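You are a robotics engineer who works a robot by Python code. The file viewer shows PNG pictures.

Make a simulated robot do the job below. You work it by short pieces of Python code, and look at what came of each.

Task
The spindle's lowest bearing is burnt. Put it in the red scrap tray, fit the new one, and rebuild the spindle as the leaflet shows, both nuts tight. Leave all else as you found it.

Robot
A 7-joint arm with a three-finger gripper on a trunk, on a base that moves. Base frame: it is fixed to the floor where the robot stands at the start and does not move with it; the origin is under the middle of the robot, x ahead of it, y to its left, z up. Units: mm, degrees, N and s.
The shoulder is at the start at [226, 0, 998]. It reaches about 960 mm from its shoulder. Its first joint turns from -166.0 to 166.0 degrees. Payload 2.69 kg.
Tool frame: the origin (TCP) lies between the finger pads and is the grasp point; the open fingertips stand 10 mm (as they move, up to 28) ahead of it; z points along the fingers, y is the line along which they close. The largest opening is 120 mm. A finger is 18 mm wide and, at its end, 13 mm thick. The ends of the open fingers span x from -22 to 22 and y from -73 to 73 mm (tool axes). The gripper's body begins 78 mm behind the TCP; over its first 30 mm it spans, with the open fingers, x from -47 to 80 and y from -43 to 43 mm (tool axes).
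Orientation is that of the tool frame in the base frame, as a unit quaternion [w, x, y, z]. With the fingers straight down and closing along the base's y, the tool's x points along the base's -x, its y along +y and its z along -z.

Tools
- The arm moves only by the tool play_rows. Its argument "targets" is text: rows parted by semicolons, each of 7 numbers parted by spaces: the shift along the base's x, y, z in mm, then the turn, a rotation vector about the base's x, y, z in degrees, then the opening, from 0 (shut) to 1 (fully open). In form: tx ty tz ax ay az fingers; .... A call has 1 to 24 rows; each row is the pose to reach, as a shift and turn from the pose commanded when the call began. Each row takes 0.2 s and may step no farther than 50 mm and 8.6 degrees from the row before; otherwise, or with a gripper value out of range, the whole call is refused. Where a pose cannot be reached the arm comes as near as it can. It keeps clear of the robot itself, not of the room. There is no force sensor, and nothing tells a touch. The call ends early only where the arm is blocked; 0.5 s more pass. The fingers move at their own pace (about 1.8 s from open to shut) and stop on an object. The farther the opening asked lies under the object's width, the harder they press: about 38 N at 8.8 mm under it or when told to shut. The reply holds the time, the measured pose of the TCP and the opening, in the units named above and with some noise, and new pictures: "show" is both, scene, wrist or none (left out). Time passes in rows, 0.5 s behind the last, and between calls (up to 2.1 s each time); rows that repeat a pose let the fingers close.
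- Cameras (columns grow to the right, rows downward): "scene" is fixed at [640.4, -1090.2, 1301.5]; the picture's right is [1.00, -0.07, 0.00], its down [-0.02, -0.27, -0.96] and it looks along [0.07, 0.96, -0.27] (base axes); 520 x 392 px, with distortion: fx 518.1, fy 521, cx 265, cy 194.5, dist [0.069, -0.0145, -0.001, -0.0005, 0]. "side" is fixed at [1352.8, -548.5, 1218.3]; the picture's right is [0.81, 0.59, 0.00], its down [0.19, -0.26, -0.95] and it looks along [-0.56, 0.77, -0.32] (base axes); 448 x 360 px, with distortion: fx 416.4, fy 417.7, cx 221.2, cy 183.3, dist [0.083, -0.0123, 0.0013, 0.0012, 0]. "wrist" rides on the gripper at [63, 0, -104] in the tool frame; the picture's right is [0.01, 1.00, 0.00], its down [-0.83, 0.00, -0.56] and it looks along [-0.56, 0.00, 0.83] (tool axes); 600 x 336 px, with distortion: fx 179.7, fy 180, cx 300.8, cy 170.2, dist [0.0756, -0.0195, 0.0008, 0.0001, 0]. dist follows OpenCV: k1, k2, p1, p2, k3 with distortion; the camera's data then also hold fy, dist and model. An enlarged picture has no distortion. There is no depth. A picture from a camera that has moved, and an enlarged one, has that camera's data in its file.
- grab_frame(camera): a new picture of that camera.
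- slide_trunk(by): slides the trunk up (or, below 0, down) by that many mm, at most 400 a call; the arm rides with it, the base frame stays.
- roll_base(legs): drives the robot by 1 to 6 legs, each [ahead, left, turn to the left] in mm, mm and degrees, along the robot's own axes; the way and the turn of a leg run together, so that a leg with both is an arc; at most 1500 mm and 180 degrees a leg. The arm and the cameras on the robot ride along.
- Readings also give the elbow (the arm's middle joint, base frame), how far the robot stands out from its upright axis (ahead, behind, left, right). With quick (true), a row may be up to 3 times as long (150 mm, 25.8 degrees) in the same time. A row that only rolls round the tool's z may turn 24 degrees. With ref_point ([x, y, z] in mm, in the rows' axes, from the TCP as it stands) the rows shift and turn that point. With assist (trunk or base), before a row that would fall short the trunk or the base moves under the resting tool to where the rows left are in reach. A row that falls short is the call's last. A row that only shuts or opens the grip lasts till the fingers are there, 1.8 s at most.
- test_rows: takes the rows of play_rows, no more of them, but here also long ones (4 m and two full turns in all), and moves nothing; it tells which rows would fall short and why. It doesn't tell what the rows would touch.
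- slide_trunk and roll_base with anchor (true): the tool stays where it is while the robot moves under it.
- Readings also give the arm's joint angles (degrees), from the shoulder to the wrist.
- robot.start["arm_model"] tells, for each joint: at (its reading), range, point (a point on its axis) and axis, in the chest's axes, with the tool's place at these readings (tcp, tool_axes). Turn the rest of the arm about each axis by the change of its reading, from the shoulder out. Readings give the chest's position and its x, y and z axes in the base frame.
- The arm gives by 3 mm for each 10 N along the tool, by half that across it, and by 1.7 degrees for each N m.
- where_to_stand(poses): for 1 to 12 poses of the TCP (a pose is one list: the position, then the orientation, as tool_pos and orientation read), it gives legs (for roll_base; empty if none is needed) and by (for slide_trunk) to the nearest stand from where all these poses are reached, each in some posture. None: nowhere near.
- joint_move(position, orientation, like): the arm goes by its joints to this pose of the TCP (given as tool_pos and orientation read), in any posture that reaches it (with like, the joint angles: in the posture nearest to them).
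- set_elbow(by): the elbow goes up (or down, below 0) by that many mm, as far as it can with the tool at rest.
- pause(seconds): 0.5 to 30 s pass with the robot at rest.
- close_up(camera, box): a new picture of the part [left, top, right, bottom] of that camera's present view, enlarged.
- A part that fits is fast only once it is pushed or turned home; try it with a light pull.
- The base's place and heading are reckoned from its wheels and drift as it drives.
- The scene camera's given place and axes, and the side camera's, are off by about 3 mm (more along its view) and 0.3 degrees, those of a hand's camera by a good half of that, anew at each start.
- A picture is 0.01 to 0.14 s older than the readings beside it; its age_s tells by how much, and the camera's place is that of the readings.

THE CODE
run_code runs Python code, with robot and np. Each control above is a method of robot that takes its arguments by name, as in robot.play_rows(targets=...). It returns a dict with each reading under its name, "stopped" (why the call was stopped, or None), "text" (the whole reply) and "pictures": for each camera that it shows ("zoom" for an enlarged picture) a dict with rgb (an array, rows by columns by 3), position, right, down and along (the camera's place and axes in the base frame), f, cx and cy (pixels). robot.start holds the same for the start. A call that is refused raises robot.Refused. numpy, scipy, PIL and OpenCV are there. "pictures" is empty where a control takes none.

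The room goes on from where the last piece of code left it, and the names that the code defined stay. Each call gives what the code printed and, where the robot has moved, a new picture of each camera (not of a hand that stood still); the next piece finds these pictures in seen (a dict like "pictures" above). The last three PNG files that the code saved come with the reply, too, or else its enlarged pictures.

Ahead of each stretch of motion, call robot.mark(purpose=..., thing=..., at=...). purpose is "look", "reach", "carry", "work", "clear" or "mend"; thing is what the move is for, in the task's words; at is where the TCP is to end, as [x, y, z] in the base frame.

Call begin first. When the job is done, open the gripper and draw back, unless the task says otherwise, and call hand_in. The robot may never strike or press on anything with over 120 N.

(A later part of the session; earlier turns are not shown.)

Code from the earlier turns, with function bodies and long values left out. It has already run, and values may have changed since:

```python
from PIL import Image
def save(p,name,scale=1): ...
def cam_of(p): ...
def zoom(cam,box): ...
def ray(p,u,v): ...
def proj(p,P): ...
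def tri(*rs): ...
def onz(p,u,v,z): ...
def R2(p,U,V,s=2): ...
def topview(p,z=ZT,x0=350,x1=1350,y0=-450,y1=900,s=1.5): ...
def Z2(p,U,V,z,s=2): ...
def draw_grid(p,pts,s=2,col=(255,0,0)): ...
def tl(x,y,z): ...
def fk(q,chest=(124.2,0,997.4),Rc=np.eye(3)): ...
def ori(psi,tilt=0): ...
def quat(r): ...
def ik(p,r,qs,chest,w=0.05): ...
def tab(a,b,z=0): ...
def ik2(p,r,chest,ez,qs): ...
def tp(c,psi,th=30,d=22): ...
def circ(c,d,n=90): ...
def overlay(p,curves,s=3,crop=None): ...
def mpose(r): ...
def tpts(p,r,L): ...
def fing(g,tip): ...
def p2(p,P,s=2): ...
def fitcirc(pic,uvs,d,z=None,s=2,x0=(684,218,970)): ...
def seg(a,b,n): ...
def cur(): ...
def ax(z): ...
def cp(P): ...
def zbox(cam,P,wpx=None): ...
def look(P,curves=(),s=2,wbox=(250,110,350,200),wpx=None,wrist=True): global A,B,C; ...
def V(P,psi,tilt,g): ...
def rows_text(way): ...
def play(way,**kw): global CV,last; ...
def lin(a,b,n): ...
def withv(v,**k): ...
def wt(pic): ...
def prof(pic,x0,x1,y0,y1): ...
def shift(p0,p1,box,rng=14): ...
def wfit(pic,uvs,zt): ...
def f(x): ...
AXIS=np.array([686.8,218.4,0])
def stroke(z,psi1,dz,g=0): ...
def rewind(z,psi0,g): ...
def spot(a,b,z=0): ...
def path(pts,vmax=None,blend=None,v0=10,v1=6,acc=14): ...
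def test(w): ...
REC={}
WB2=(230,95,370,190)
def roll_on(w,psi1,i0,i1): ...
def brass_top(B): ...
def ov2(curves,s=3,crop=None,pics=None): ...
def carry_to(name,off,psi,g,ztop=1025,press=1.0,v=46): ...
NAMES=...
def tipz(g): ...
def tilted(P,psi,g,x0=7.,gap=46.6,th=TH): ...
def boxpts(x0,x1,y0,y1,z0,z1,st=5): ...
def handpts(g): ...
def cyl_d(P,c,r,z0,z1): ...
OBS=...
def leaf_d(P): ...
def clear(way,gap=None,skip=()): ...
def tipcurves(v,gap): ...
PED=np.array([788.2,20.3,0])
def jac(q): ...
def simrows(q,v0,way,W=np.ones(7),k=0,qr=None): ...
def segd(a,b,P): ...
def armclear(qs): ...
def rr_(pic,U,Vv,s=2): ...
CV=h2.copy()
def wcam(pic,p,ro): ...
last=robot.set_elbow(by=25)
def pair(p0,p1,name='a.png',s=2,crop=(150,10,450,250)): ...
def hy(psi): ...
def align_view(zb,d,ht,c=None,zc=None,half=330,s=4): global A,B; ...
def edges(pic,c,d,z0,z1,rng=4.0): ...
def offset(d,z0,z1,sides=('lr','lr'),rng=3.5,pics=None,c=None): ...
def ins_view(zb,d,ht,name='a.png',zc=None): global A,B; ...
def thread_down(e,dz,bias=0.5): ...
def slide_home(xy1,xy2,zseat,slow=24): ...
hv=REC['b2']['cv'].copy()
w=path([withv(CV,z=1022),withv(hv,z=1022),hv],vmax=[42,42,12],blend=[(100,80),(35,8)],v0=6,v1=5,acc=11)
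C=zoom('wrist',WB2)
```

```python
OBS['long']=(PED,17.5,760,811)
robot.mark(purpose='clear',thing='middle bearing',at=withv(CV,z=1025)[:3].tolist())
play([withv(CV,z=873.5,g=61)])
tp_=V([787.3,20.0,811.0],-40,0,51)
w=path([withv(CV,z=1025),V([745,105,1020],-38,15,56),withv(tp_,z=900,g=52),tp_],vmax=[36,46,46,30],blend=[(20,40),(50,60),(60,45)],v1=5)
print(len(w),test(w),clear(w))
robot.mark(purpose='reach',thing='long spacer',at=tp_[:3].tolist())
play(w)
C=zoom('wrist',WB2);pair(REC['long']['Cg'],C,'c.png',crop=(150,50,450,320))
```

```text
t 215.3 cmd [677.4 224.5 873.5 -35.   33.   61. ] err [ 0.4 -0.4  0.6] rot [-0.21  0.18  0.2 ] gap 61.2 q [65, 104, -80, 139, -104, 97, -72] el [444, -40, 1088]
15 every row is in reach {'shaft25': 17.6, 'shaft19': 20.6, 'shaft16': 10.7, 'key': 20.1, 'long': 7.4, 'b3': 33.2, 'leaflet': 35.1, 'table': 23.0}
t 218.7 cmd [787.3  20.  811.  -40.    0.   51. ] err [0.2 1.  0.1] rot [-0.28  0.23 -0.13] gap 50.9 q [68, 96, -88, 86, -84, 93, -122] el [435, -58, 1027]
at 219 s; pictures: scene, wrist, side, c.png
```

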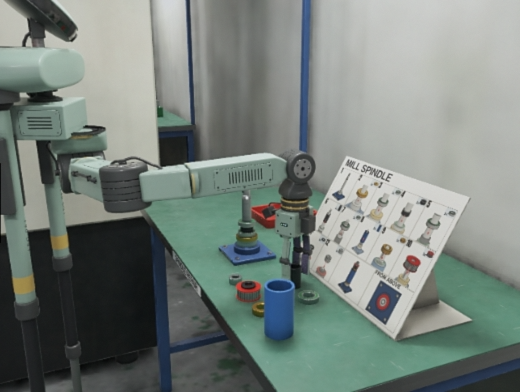

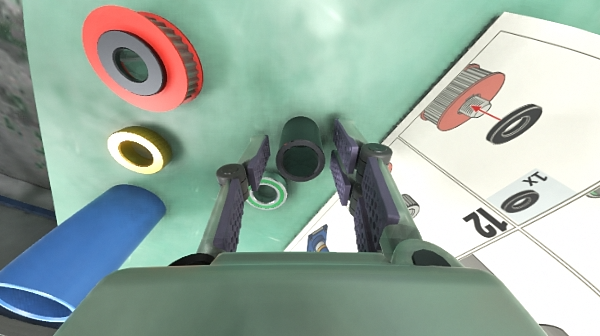

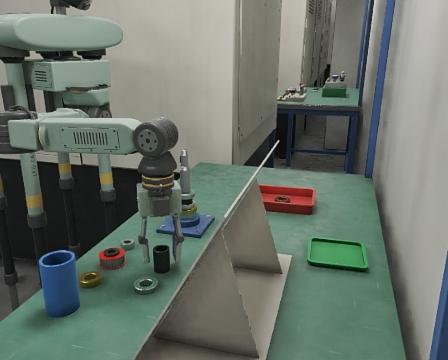

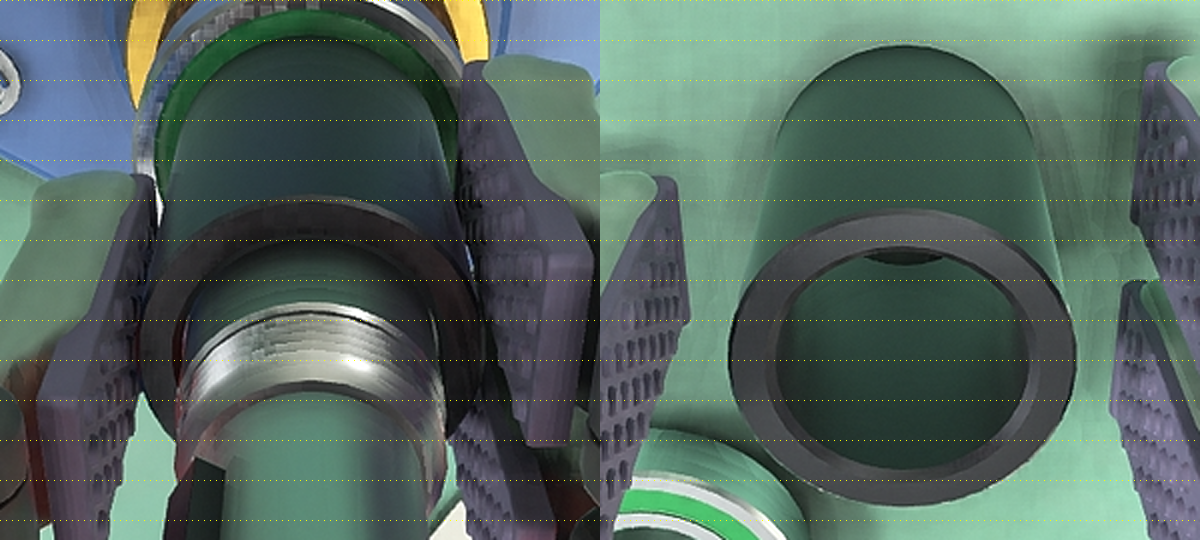

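```python
hv=V(ax(1028),-40,0,0)
robot.mark(purpose='carry',thing='long spacer',at=ax(907).tolist())
a=CV.copy();a[:3]+=-0.8*hy(-40)[1]
play([a,withv(a,g=0)]);assert 33<last['finger_gap']<36.5
w=path([withv(CV,z=1044),withv(hv,z=1044),hv],vmax=[44,44,12],blend=[(110,80),(35,8)],v0=6,v1=5,acc=12)
print(len(w),test(w))
play(w)
align_view(976.5,35,50);e=offset(35,980,990)
C=zoom('wrist',WB2);pair(REC['long']['C'],C,'c.png',crop=(150,0,450,320))
```

```text
t 219.7 cmd [786.8  19.4 811.  -40.    0.    0. ] err [0.1 0.  0.3] rot [-0.22  0.08 -0.13] gap 34.1 q [68, 96, -88, 86, -84, 93, -122] el [438, -58, 1026]
13 every row is in reach
t 222.7 cmd [ 686.8  218.4 1028.   -40.     0.     0. ] err [ 0.6 -0.7  0.5] rot [-0.18  0.19 -0.13] gap 34.1 q [65, 116, -67, 103, -59, 104, -93] el [431, -14, 1159]
  A [-0.11 59.71 -0.7  49.79]
  B [ -1.09 145.91  -1.11 154.54]
  offset from the shaft [-0.01 -0.97]
at 223 s; pictures: scene, wrist, side, a.png, c.png
```

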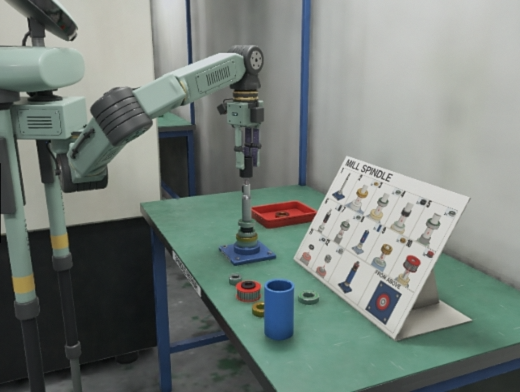

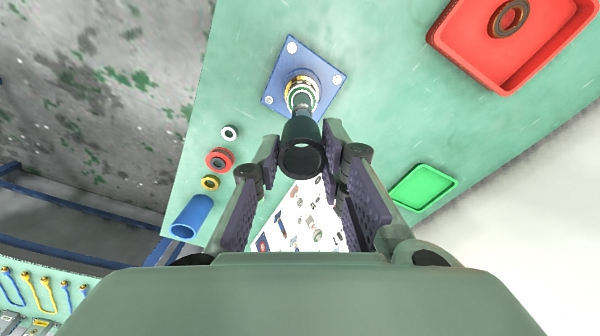

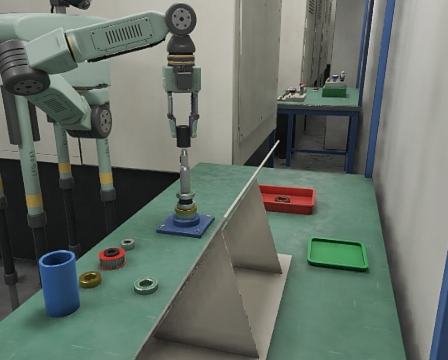

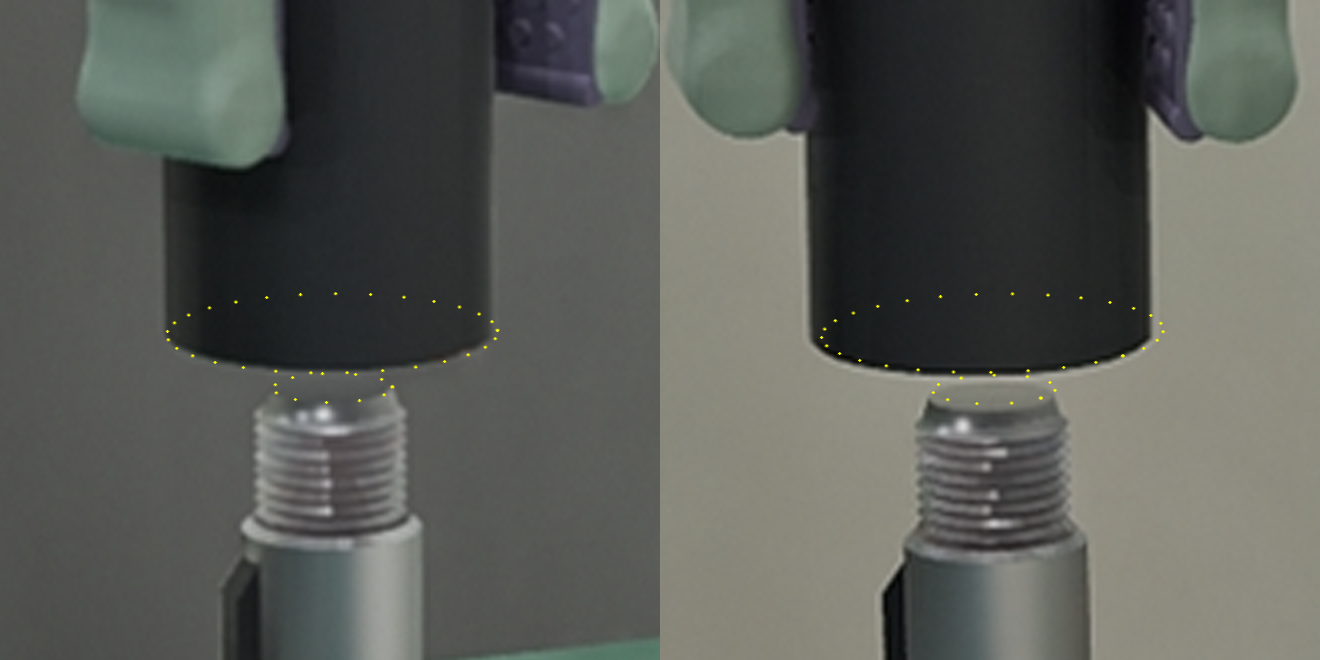

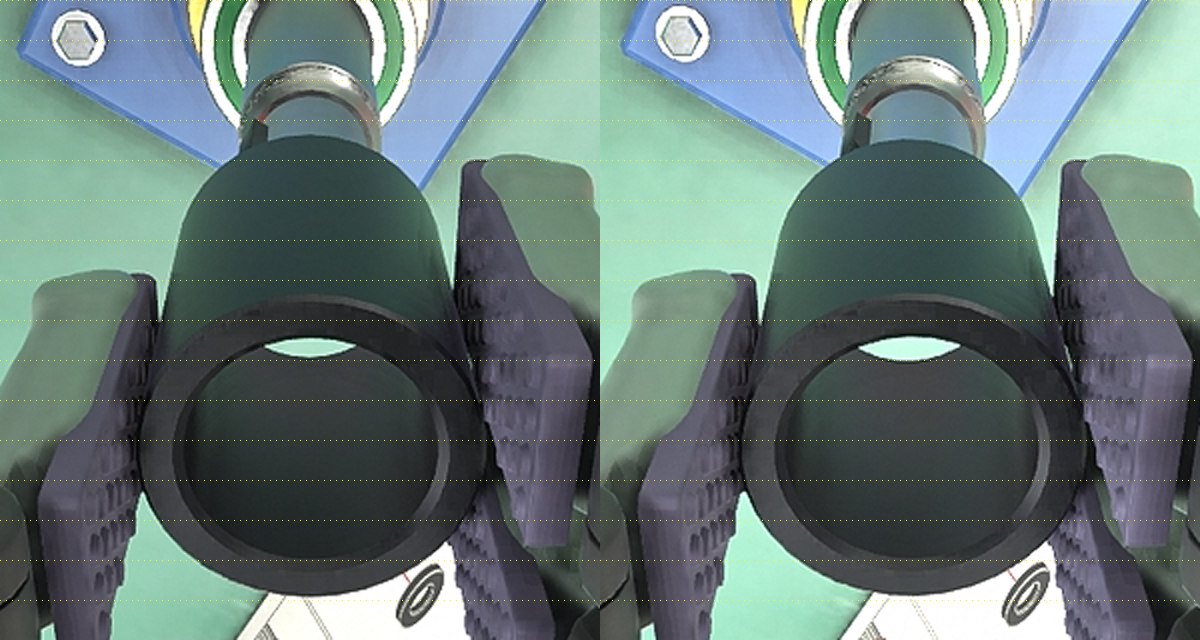

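```python
thread_down([-0.2,-0.7,0],43)
ins_view(933,35,50);e=offset(35,937,947)
```

```text
t 223.8 cmd [686.7 219.  985.  -40.    0.    0. ] err [1.  2.  2.8] rot [-0.22  0.08 -0.13] gap 34.1 q [66, 113, -70, 108, -62, 100, -91] el [430, -22, 1144]
  A [ 0.28 50.94 -0.19 55.56]
  B [  0.5  143.9    0.39 154.04]
  offset from the shaft [0.5  0.79]
at 224 s; pictures: scene, wrist, side, a.png
```

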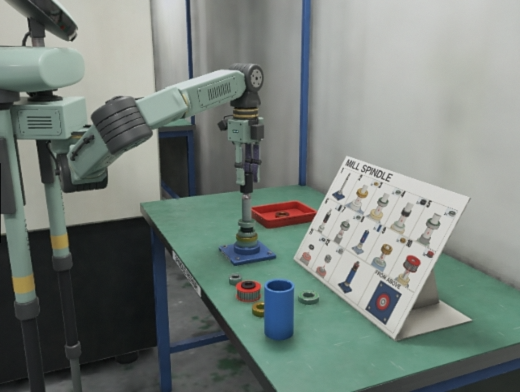

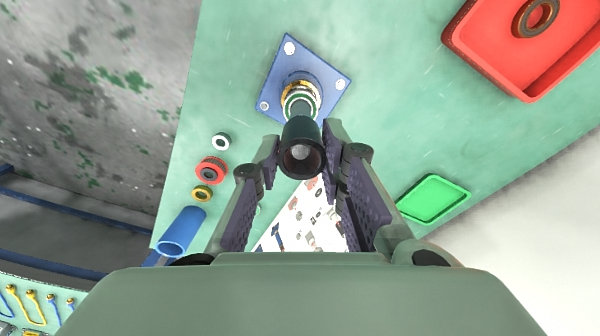

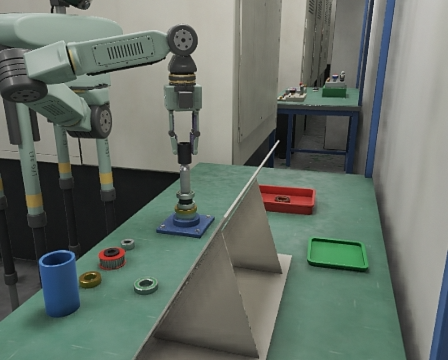

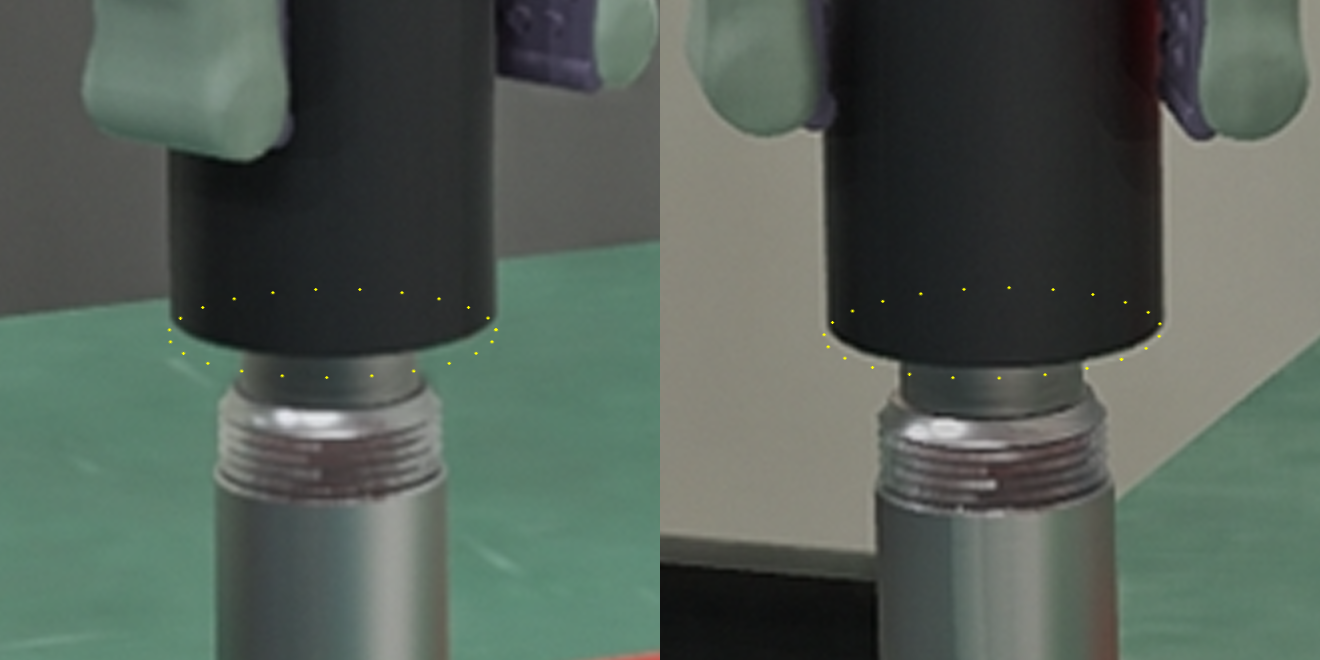

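```python
slide_home([686.4,218.5],[686.8,218.8],905.8)
A=zbox('scene',ax(885));B=zbox('side',ax(885))
Image.fromarray(ov2([circ(ax(905.3),35,24),circ(ax(855.3),35,24)],4,(ax(880),400))).save('a.png')
```

```text
t 225.8 cmd [686.8 218.8 905.8 -40.    0.    0. ] err [ 0.6 -0.5  3.1] rot [-0.07  0.15 -0.13] gap 34.1 q [66, 108, -78, 114, -68, 94, -89] el [433, -40, 1110]
at 226 s; pictures: scene, wrist, side, a.png
```

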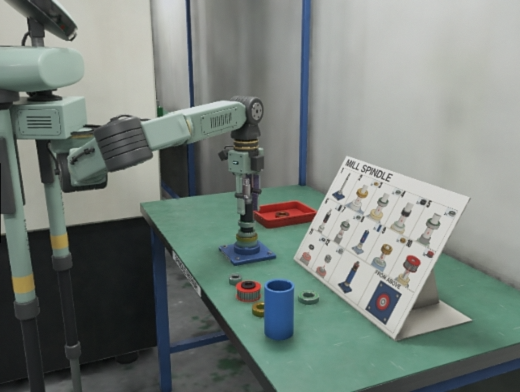

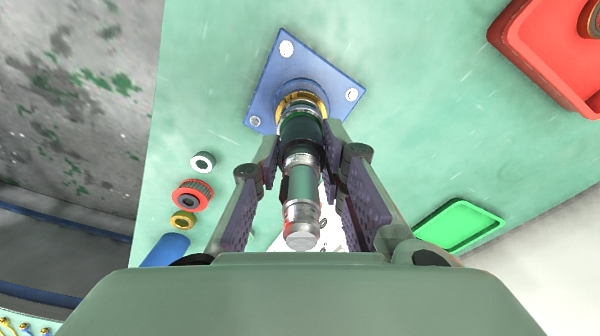

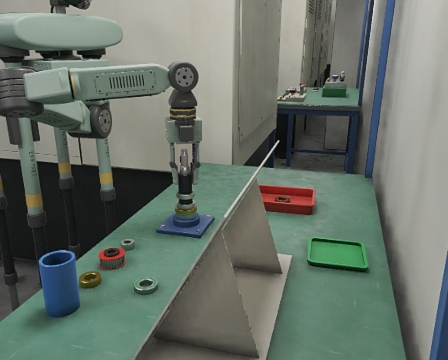

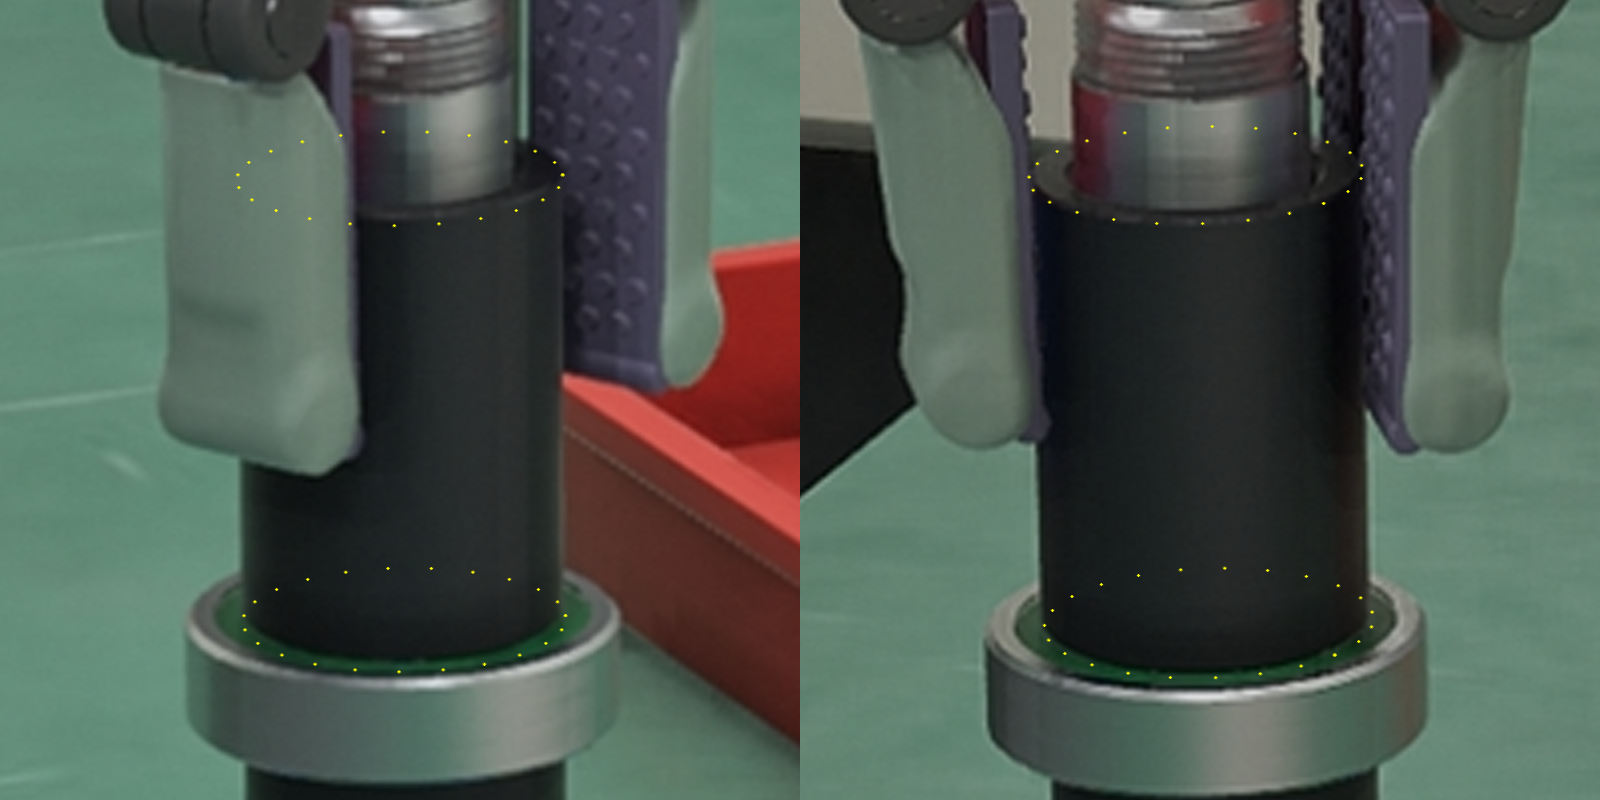

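```python
del OBS['long']
def fetch(name,tp_,g_open,ztop=1022,zrel=None,blend2=(110,110)):
    robot.mark(purpose='clear',thing=fetch.prev,at=withv(CV,z=ztop)[:3].tolist())
    play([withv(CV,z=zrel or CV[2],g=g_open)])
    w=path([withv(CV,z=ztop,g=(g_open+tp_[5])/2),withv(tp_,z=ztop),withv(tp_,z=tp_[2]+25),tp_],vmax=[38,46,46,16],blend=[(20,40),blend2,0],v1=4)
    t=test(w);print(len(w),t,clear(w));assert 'every row' in t
    robot.mark(purpose='reach',thing=NAMES[name],at=tp_[:3].tolist())
    play(w);fetch.prev=NAMES[name]
fetch.prev='long spacer'
tp_=REC['b3']['lay'].copy();tp_[:3]+=[-0.8,0.1,2.8]
fetch('b3',tp_,50,zrel=907.5)
C=zoom('wrist',WB2);pair(REC['b3']['Cg'],C,'c.png',crop=(150,50,450,320))
```

```text
t 226.5 cmd [686.8 218.8 907.5 -40.    0.   50. ] err [ 1.  -0.3 -1.5] rot [-0.07  0.15 -0.13] gap 50.4 q [66, 108, -78, 114, -68, 93, -89] el [438, -39, 1108]
17 every row is in reach {'shaft25': 12.3, 'shaft19': 15.3, 'shaft16': 17.5, 'key': 13.8, 'b3': 7.2, 'leaflet': 23.6, 'table': 2.5}
t 230.3 cmd [811.3 -49.7 789.3 -40.    0.   62. ] err [-0.3 -1.5 -0.9] rot [-0.03  0.25 -0.13] gap 61.2 q [65, 93, -89, 71, -87, 92, -134] el [452, -52, 1015]
at 230 s; pictures: scene, wrist, side, c.png
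```

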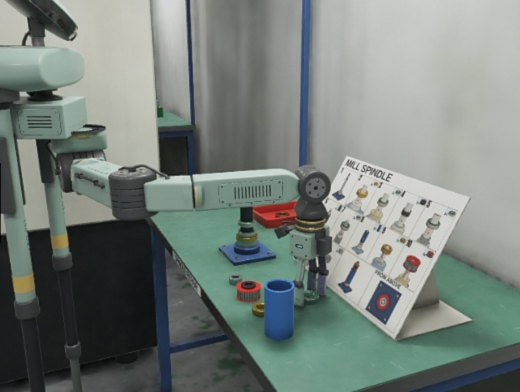

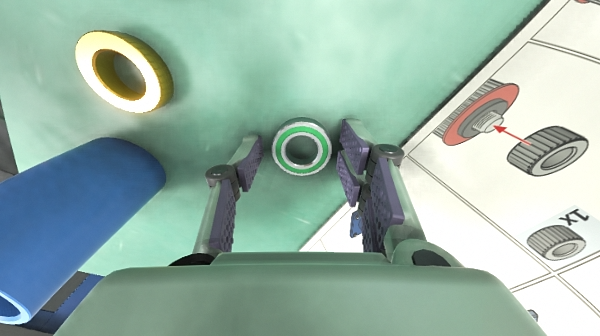

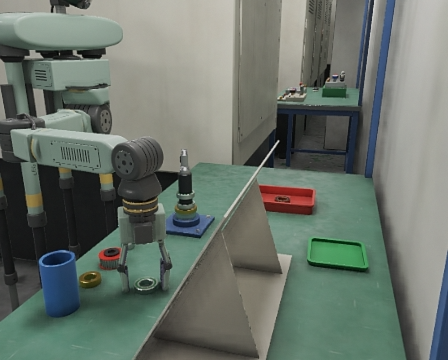

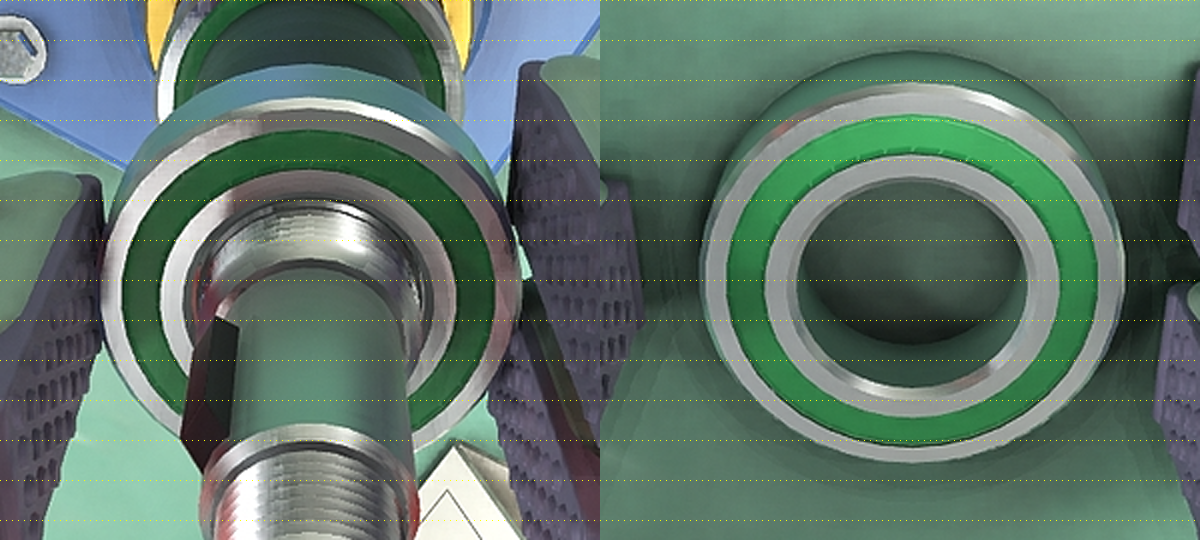

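```python
def bring(name,zh,gap,psi=-40,zseat=930,blend1=(110,110),v=44):
    hv=V(ax(zh),psi,0,0)
    robot.mark(purpose='carry',thing=NAMES[name],at=ax(zseat).tolist())
    play([withv(CV,g=0)]);assert abs(last['finger_gap']-gap)<1.8
    REC[name]['Cp']=zoom('wrist',WB2)
    w=path([withv(CV,z=zh+16),withv(hv,z=zh+16),hv],vmax=[v,v,12],blend=[blend1,(35,8)],v0=6,v1=5,acc=12)
    t=test(w);print(len(w),t);assert 'every row' in t
    play(w)
bring('b3',1004,46.6,zseat=933)
align_view(976.5,47,12);e=offset(47,978,981,sides=('r','lr'),rng=2.5)
C=zoom('wrist',WB2);pair(REC['b3']['C'],C,'c.png',crop=(150,0,450,320))
```

```text
t 231.5 cmd [811.3 -49.7 789.3 -40.    0.    0. ] err [-0.1 -1.4 -1.1] rot [0.04 0.11 0.01] gap 46.0 q [65, 93, -89, 71, -87, 92, -134] el [452, -52, 1015]
15 every row is in reach
t 235.0 cmd [ 686.8  218.4 1004.   -40.     0.     0. ] err [ 1.3 -0.6 -0.1] rot [0.15 0.07 0.01] gap 46.0 q [66, 114, -69, 106, -60, 102, -92] el [430, -18, 1149]
  A [-0.79  1.92  0.41 51.35]
  B [ 1.3  75.38  1.96 28.01]
  offset from the shaft [0.91 2.13]
at 235 s; pictures: scene, wrist, side, a.png, c.png
```

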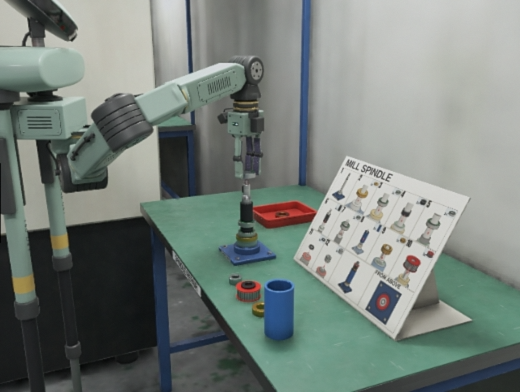

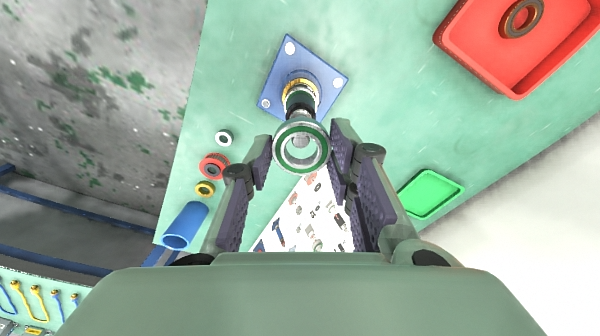

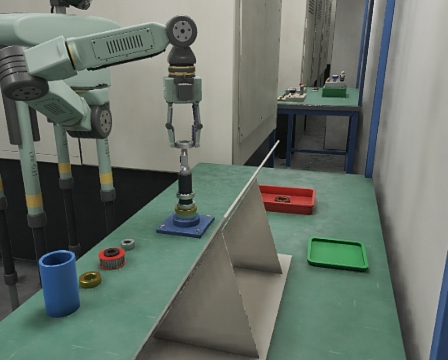

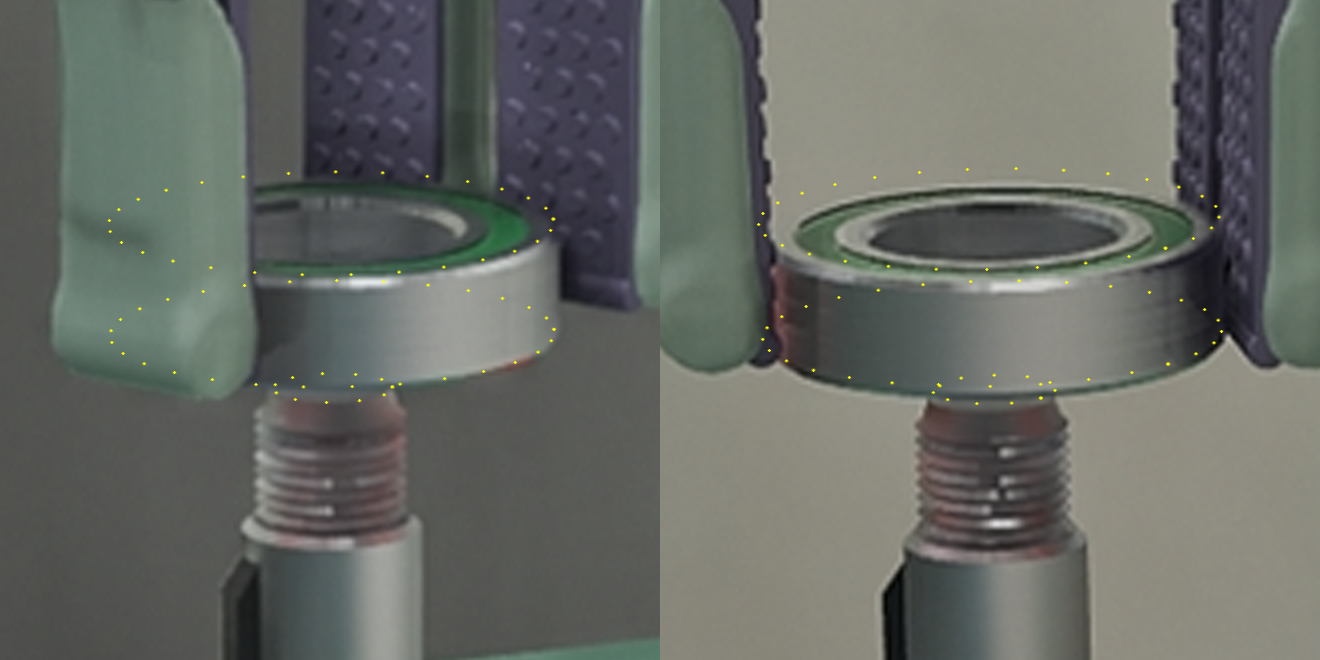

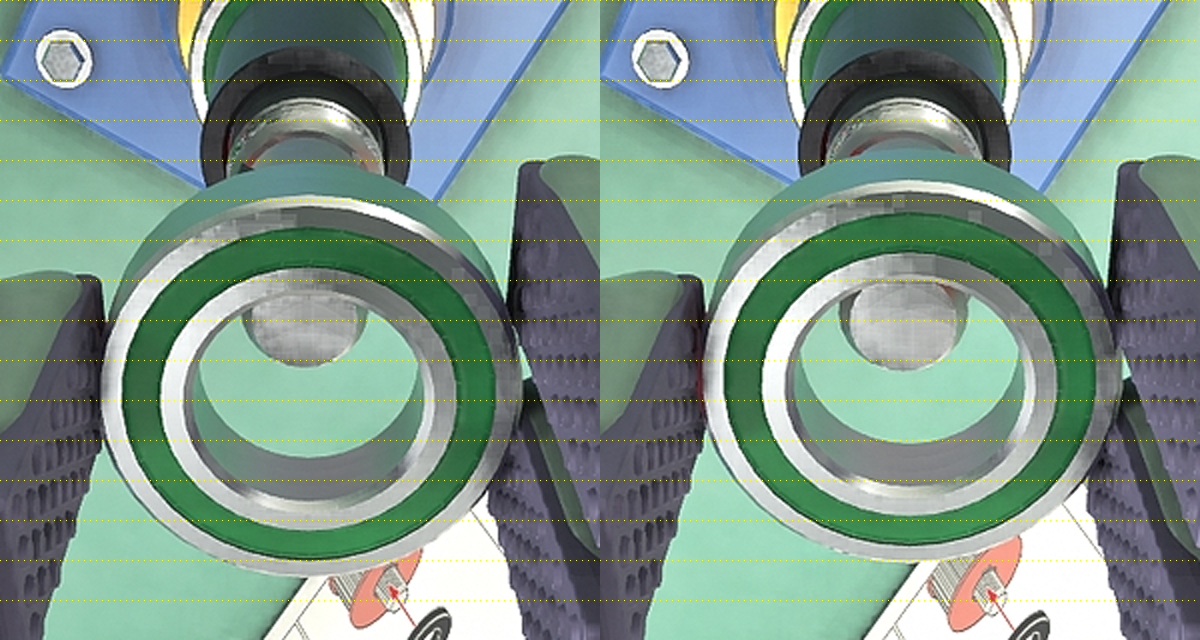

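```python
thread_down([0.5,0.6,0],42)
A=zbox('scene',ax(933));B=zbox('side',ax(933))
Image.fromarray(ov2([circ(ax(933.3),47,24),circ(ax(945.3),39.6,36)],4,(ax(935),330))).save('a.png')
C=zoom('wrist',WB2);save(C,'c.png',2)
```

```text
t 236.3 cmd [686.  217.7 962.  -40.    0.    0. ] err [-0.5  0.6 -0.9] rot [0.15 0.07 0.01] gap 46.0 q [66, 112, -72, 110, -64, 98, -90] el [431, -30, 1133]
at 236 s; pictures: scene, wrist, side, a.png, c.png
```

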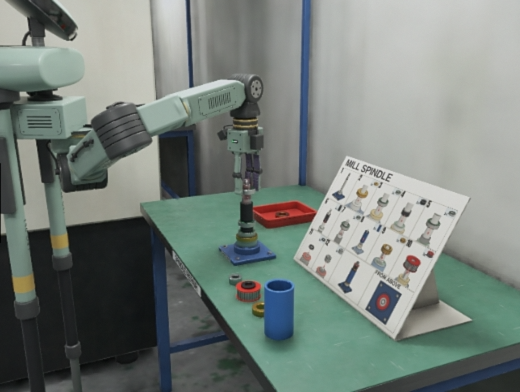

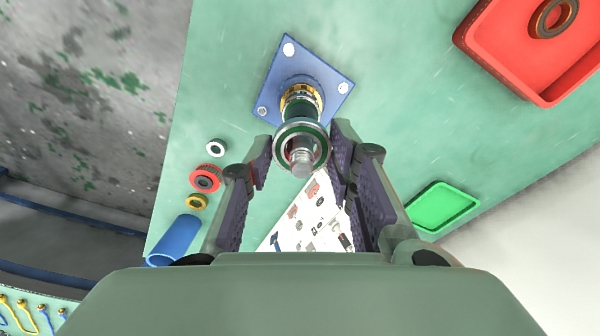

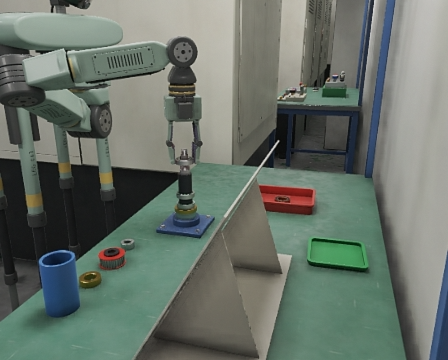

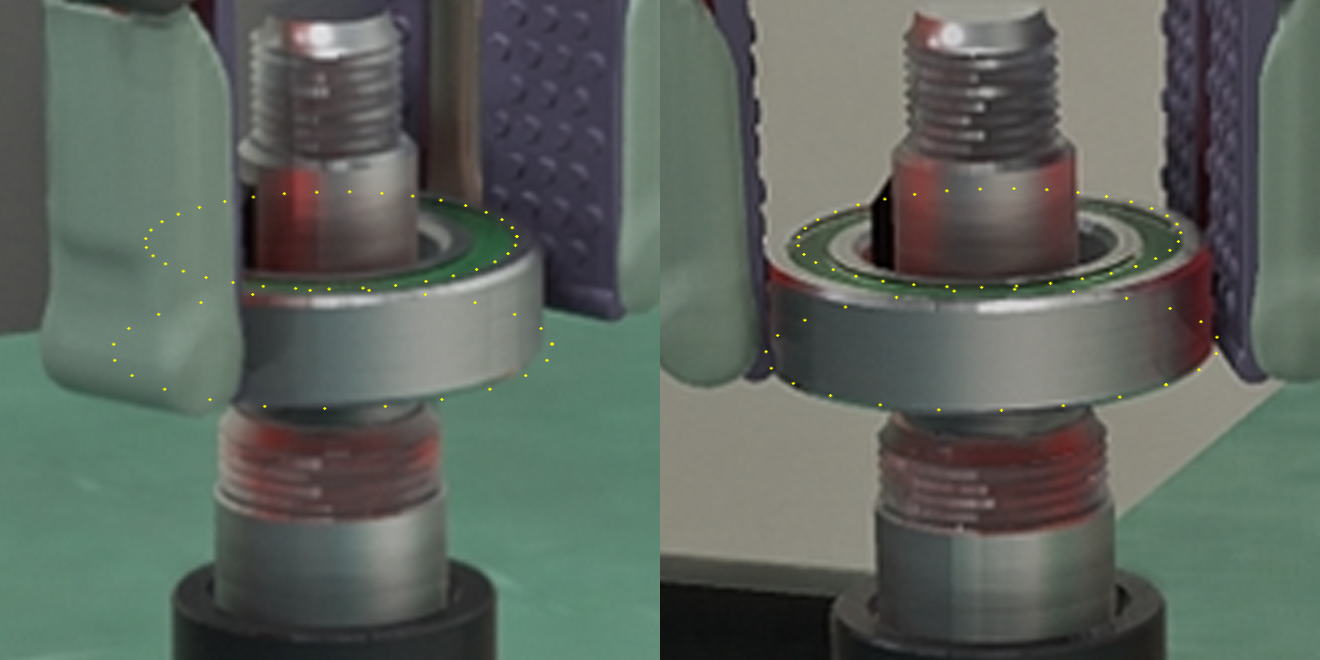

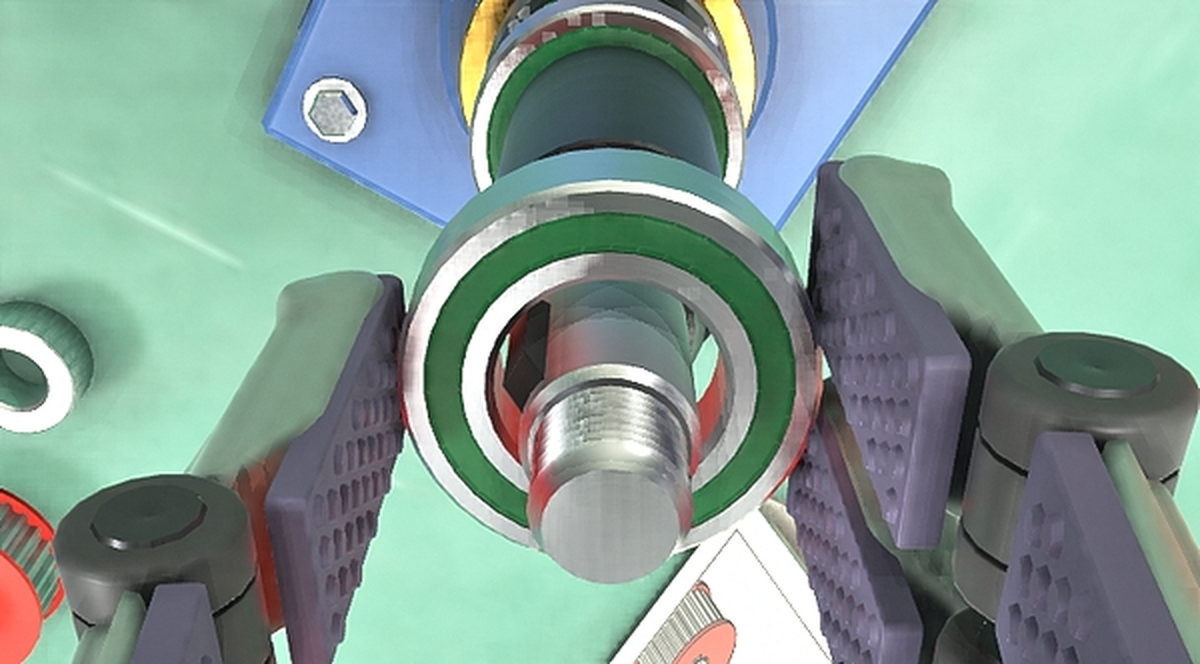

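```python
slide_home([686.5,217.2],[686.7,217.6],933.0,slow=20)
A=zbox('scene',ax(915));B=zbox('side',ax(915))
Image.fromarray(np.vstack([ov2([circ(ax(917.3),47,24)],4,(ax(912),280)),ov2([circ(ax(917.3),47,24)],4,(ax(912),280),pics=(REC['b3']['A0'],REC['b3']['B0']))])).save('a.png')
```

```text
t 237.5 cmd [686.7 217.6 933.  -40.    0.    0. ] err [0.6 0.5 1.2] rot [0.15 0.07 0.01] gap 46.0 q [66, 110, -75, 112, -66, 96, -90] el [433, -35, 1119]
at 238 s; pictures: scene, wrist, side, a.png
```

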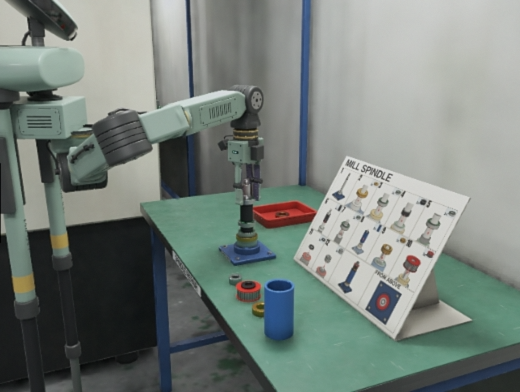

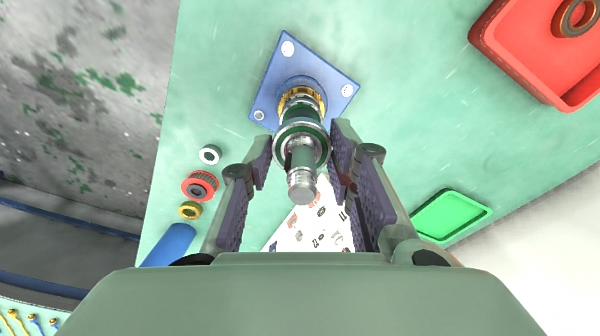

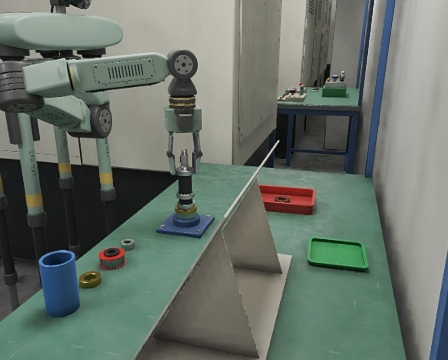

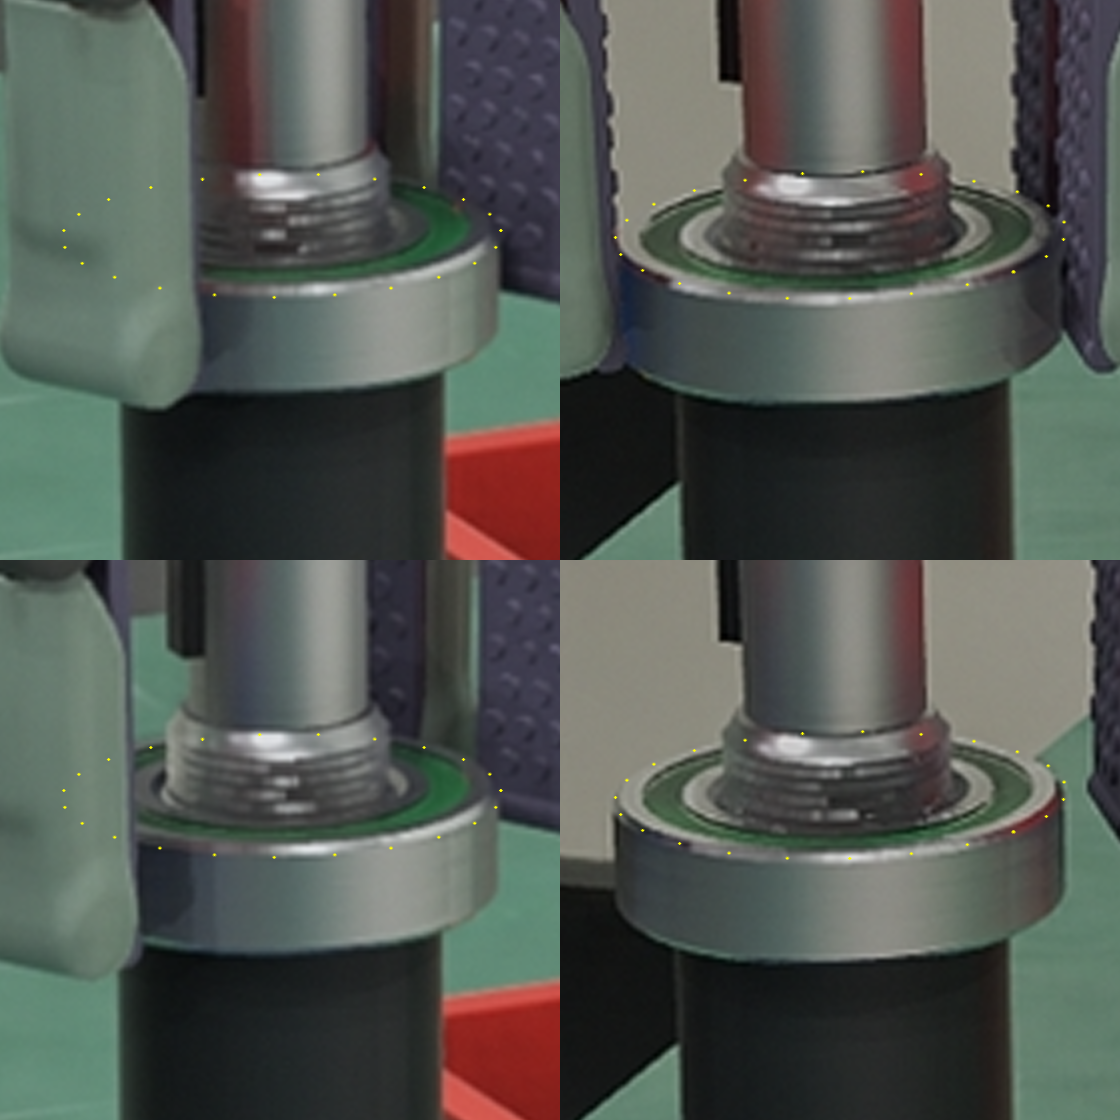

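```python
del OBS['b3']
robot.mark(purpose='clear',thing='top bearing',at=withv(CV,z=1022)[:3].tolist())
play([withv(CV,z=934,g=62)])
tp_=REC['housing']['lay'].copy();tp_[:3]+=[0.2,0.2,0.8];tp_[5]=74
dd=(tp_[:3]-AXIS)*[1,1,0];dd/=np.linalg.norm(dd)
w=path([withv(CV,z=1022),V(ax(1022)+dd*110,-40,0,68),withv(tp_,z=945),tp_],vmax=[36,46,46,30],blend=[(20,40),(50,80),(90,45)],v1=5)
print(len(w),test(w),clear(w))
robot.mark(purpose='reach',thing='housing',at=tp_[:3].tolist())
play(w)
C=zoom('wrist',WB2);pair(REC['housing']['C'],C,'c.png',crop=(130,0,470,332))
```

```text
t 238.3 cmd [686.7 217.6 934.  -40.    0.   62. ] err [-1.1  0.6 -0.2] rot [0.15 0.07 0.01] gap 62.0 q [67, 109, -75, 113, -66, 96, -90] el [433, -35, 1119]
16 every row is in reach {'shaft25': 18.0, 'shaft19': 20.9, 'shaft16': 20.4, 'key': 20.4, 'housing': 7.7}
t 242.0 cmd [ 732.5 -180.2  854.3  -40.     0.    74. ] err [-0.6  0.3  0.4] rot [-0.15 -0.07  0.01] gap 73.4 q [76, 98, -86, 64, -85, 97, -151] el [387, -76, 1042]
at 242 s; pictures: scene, wrist, side, c.png
```

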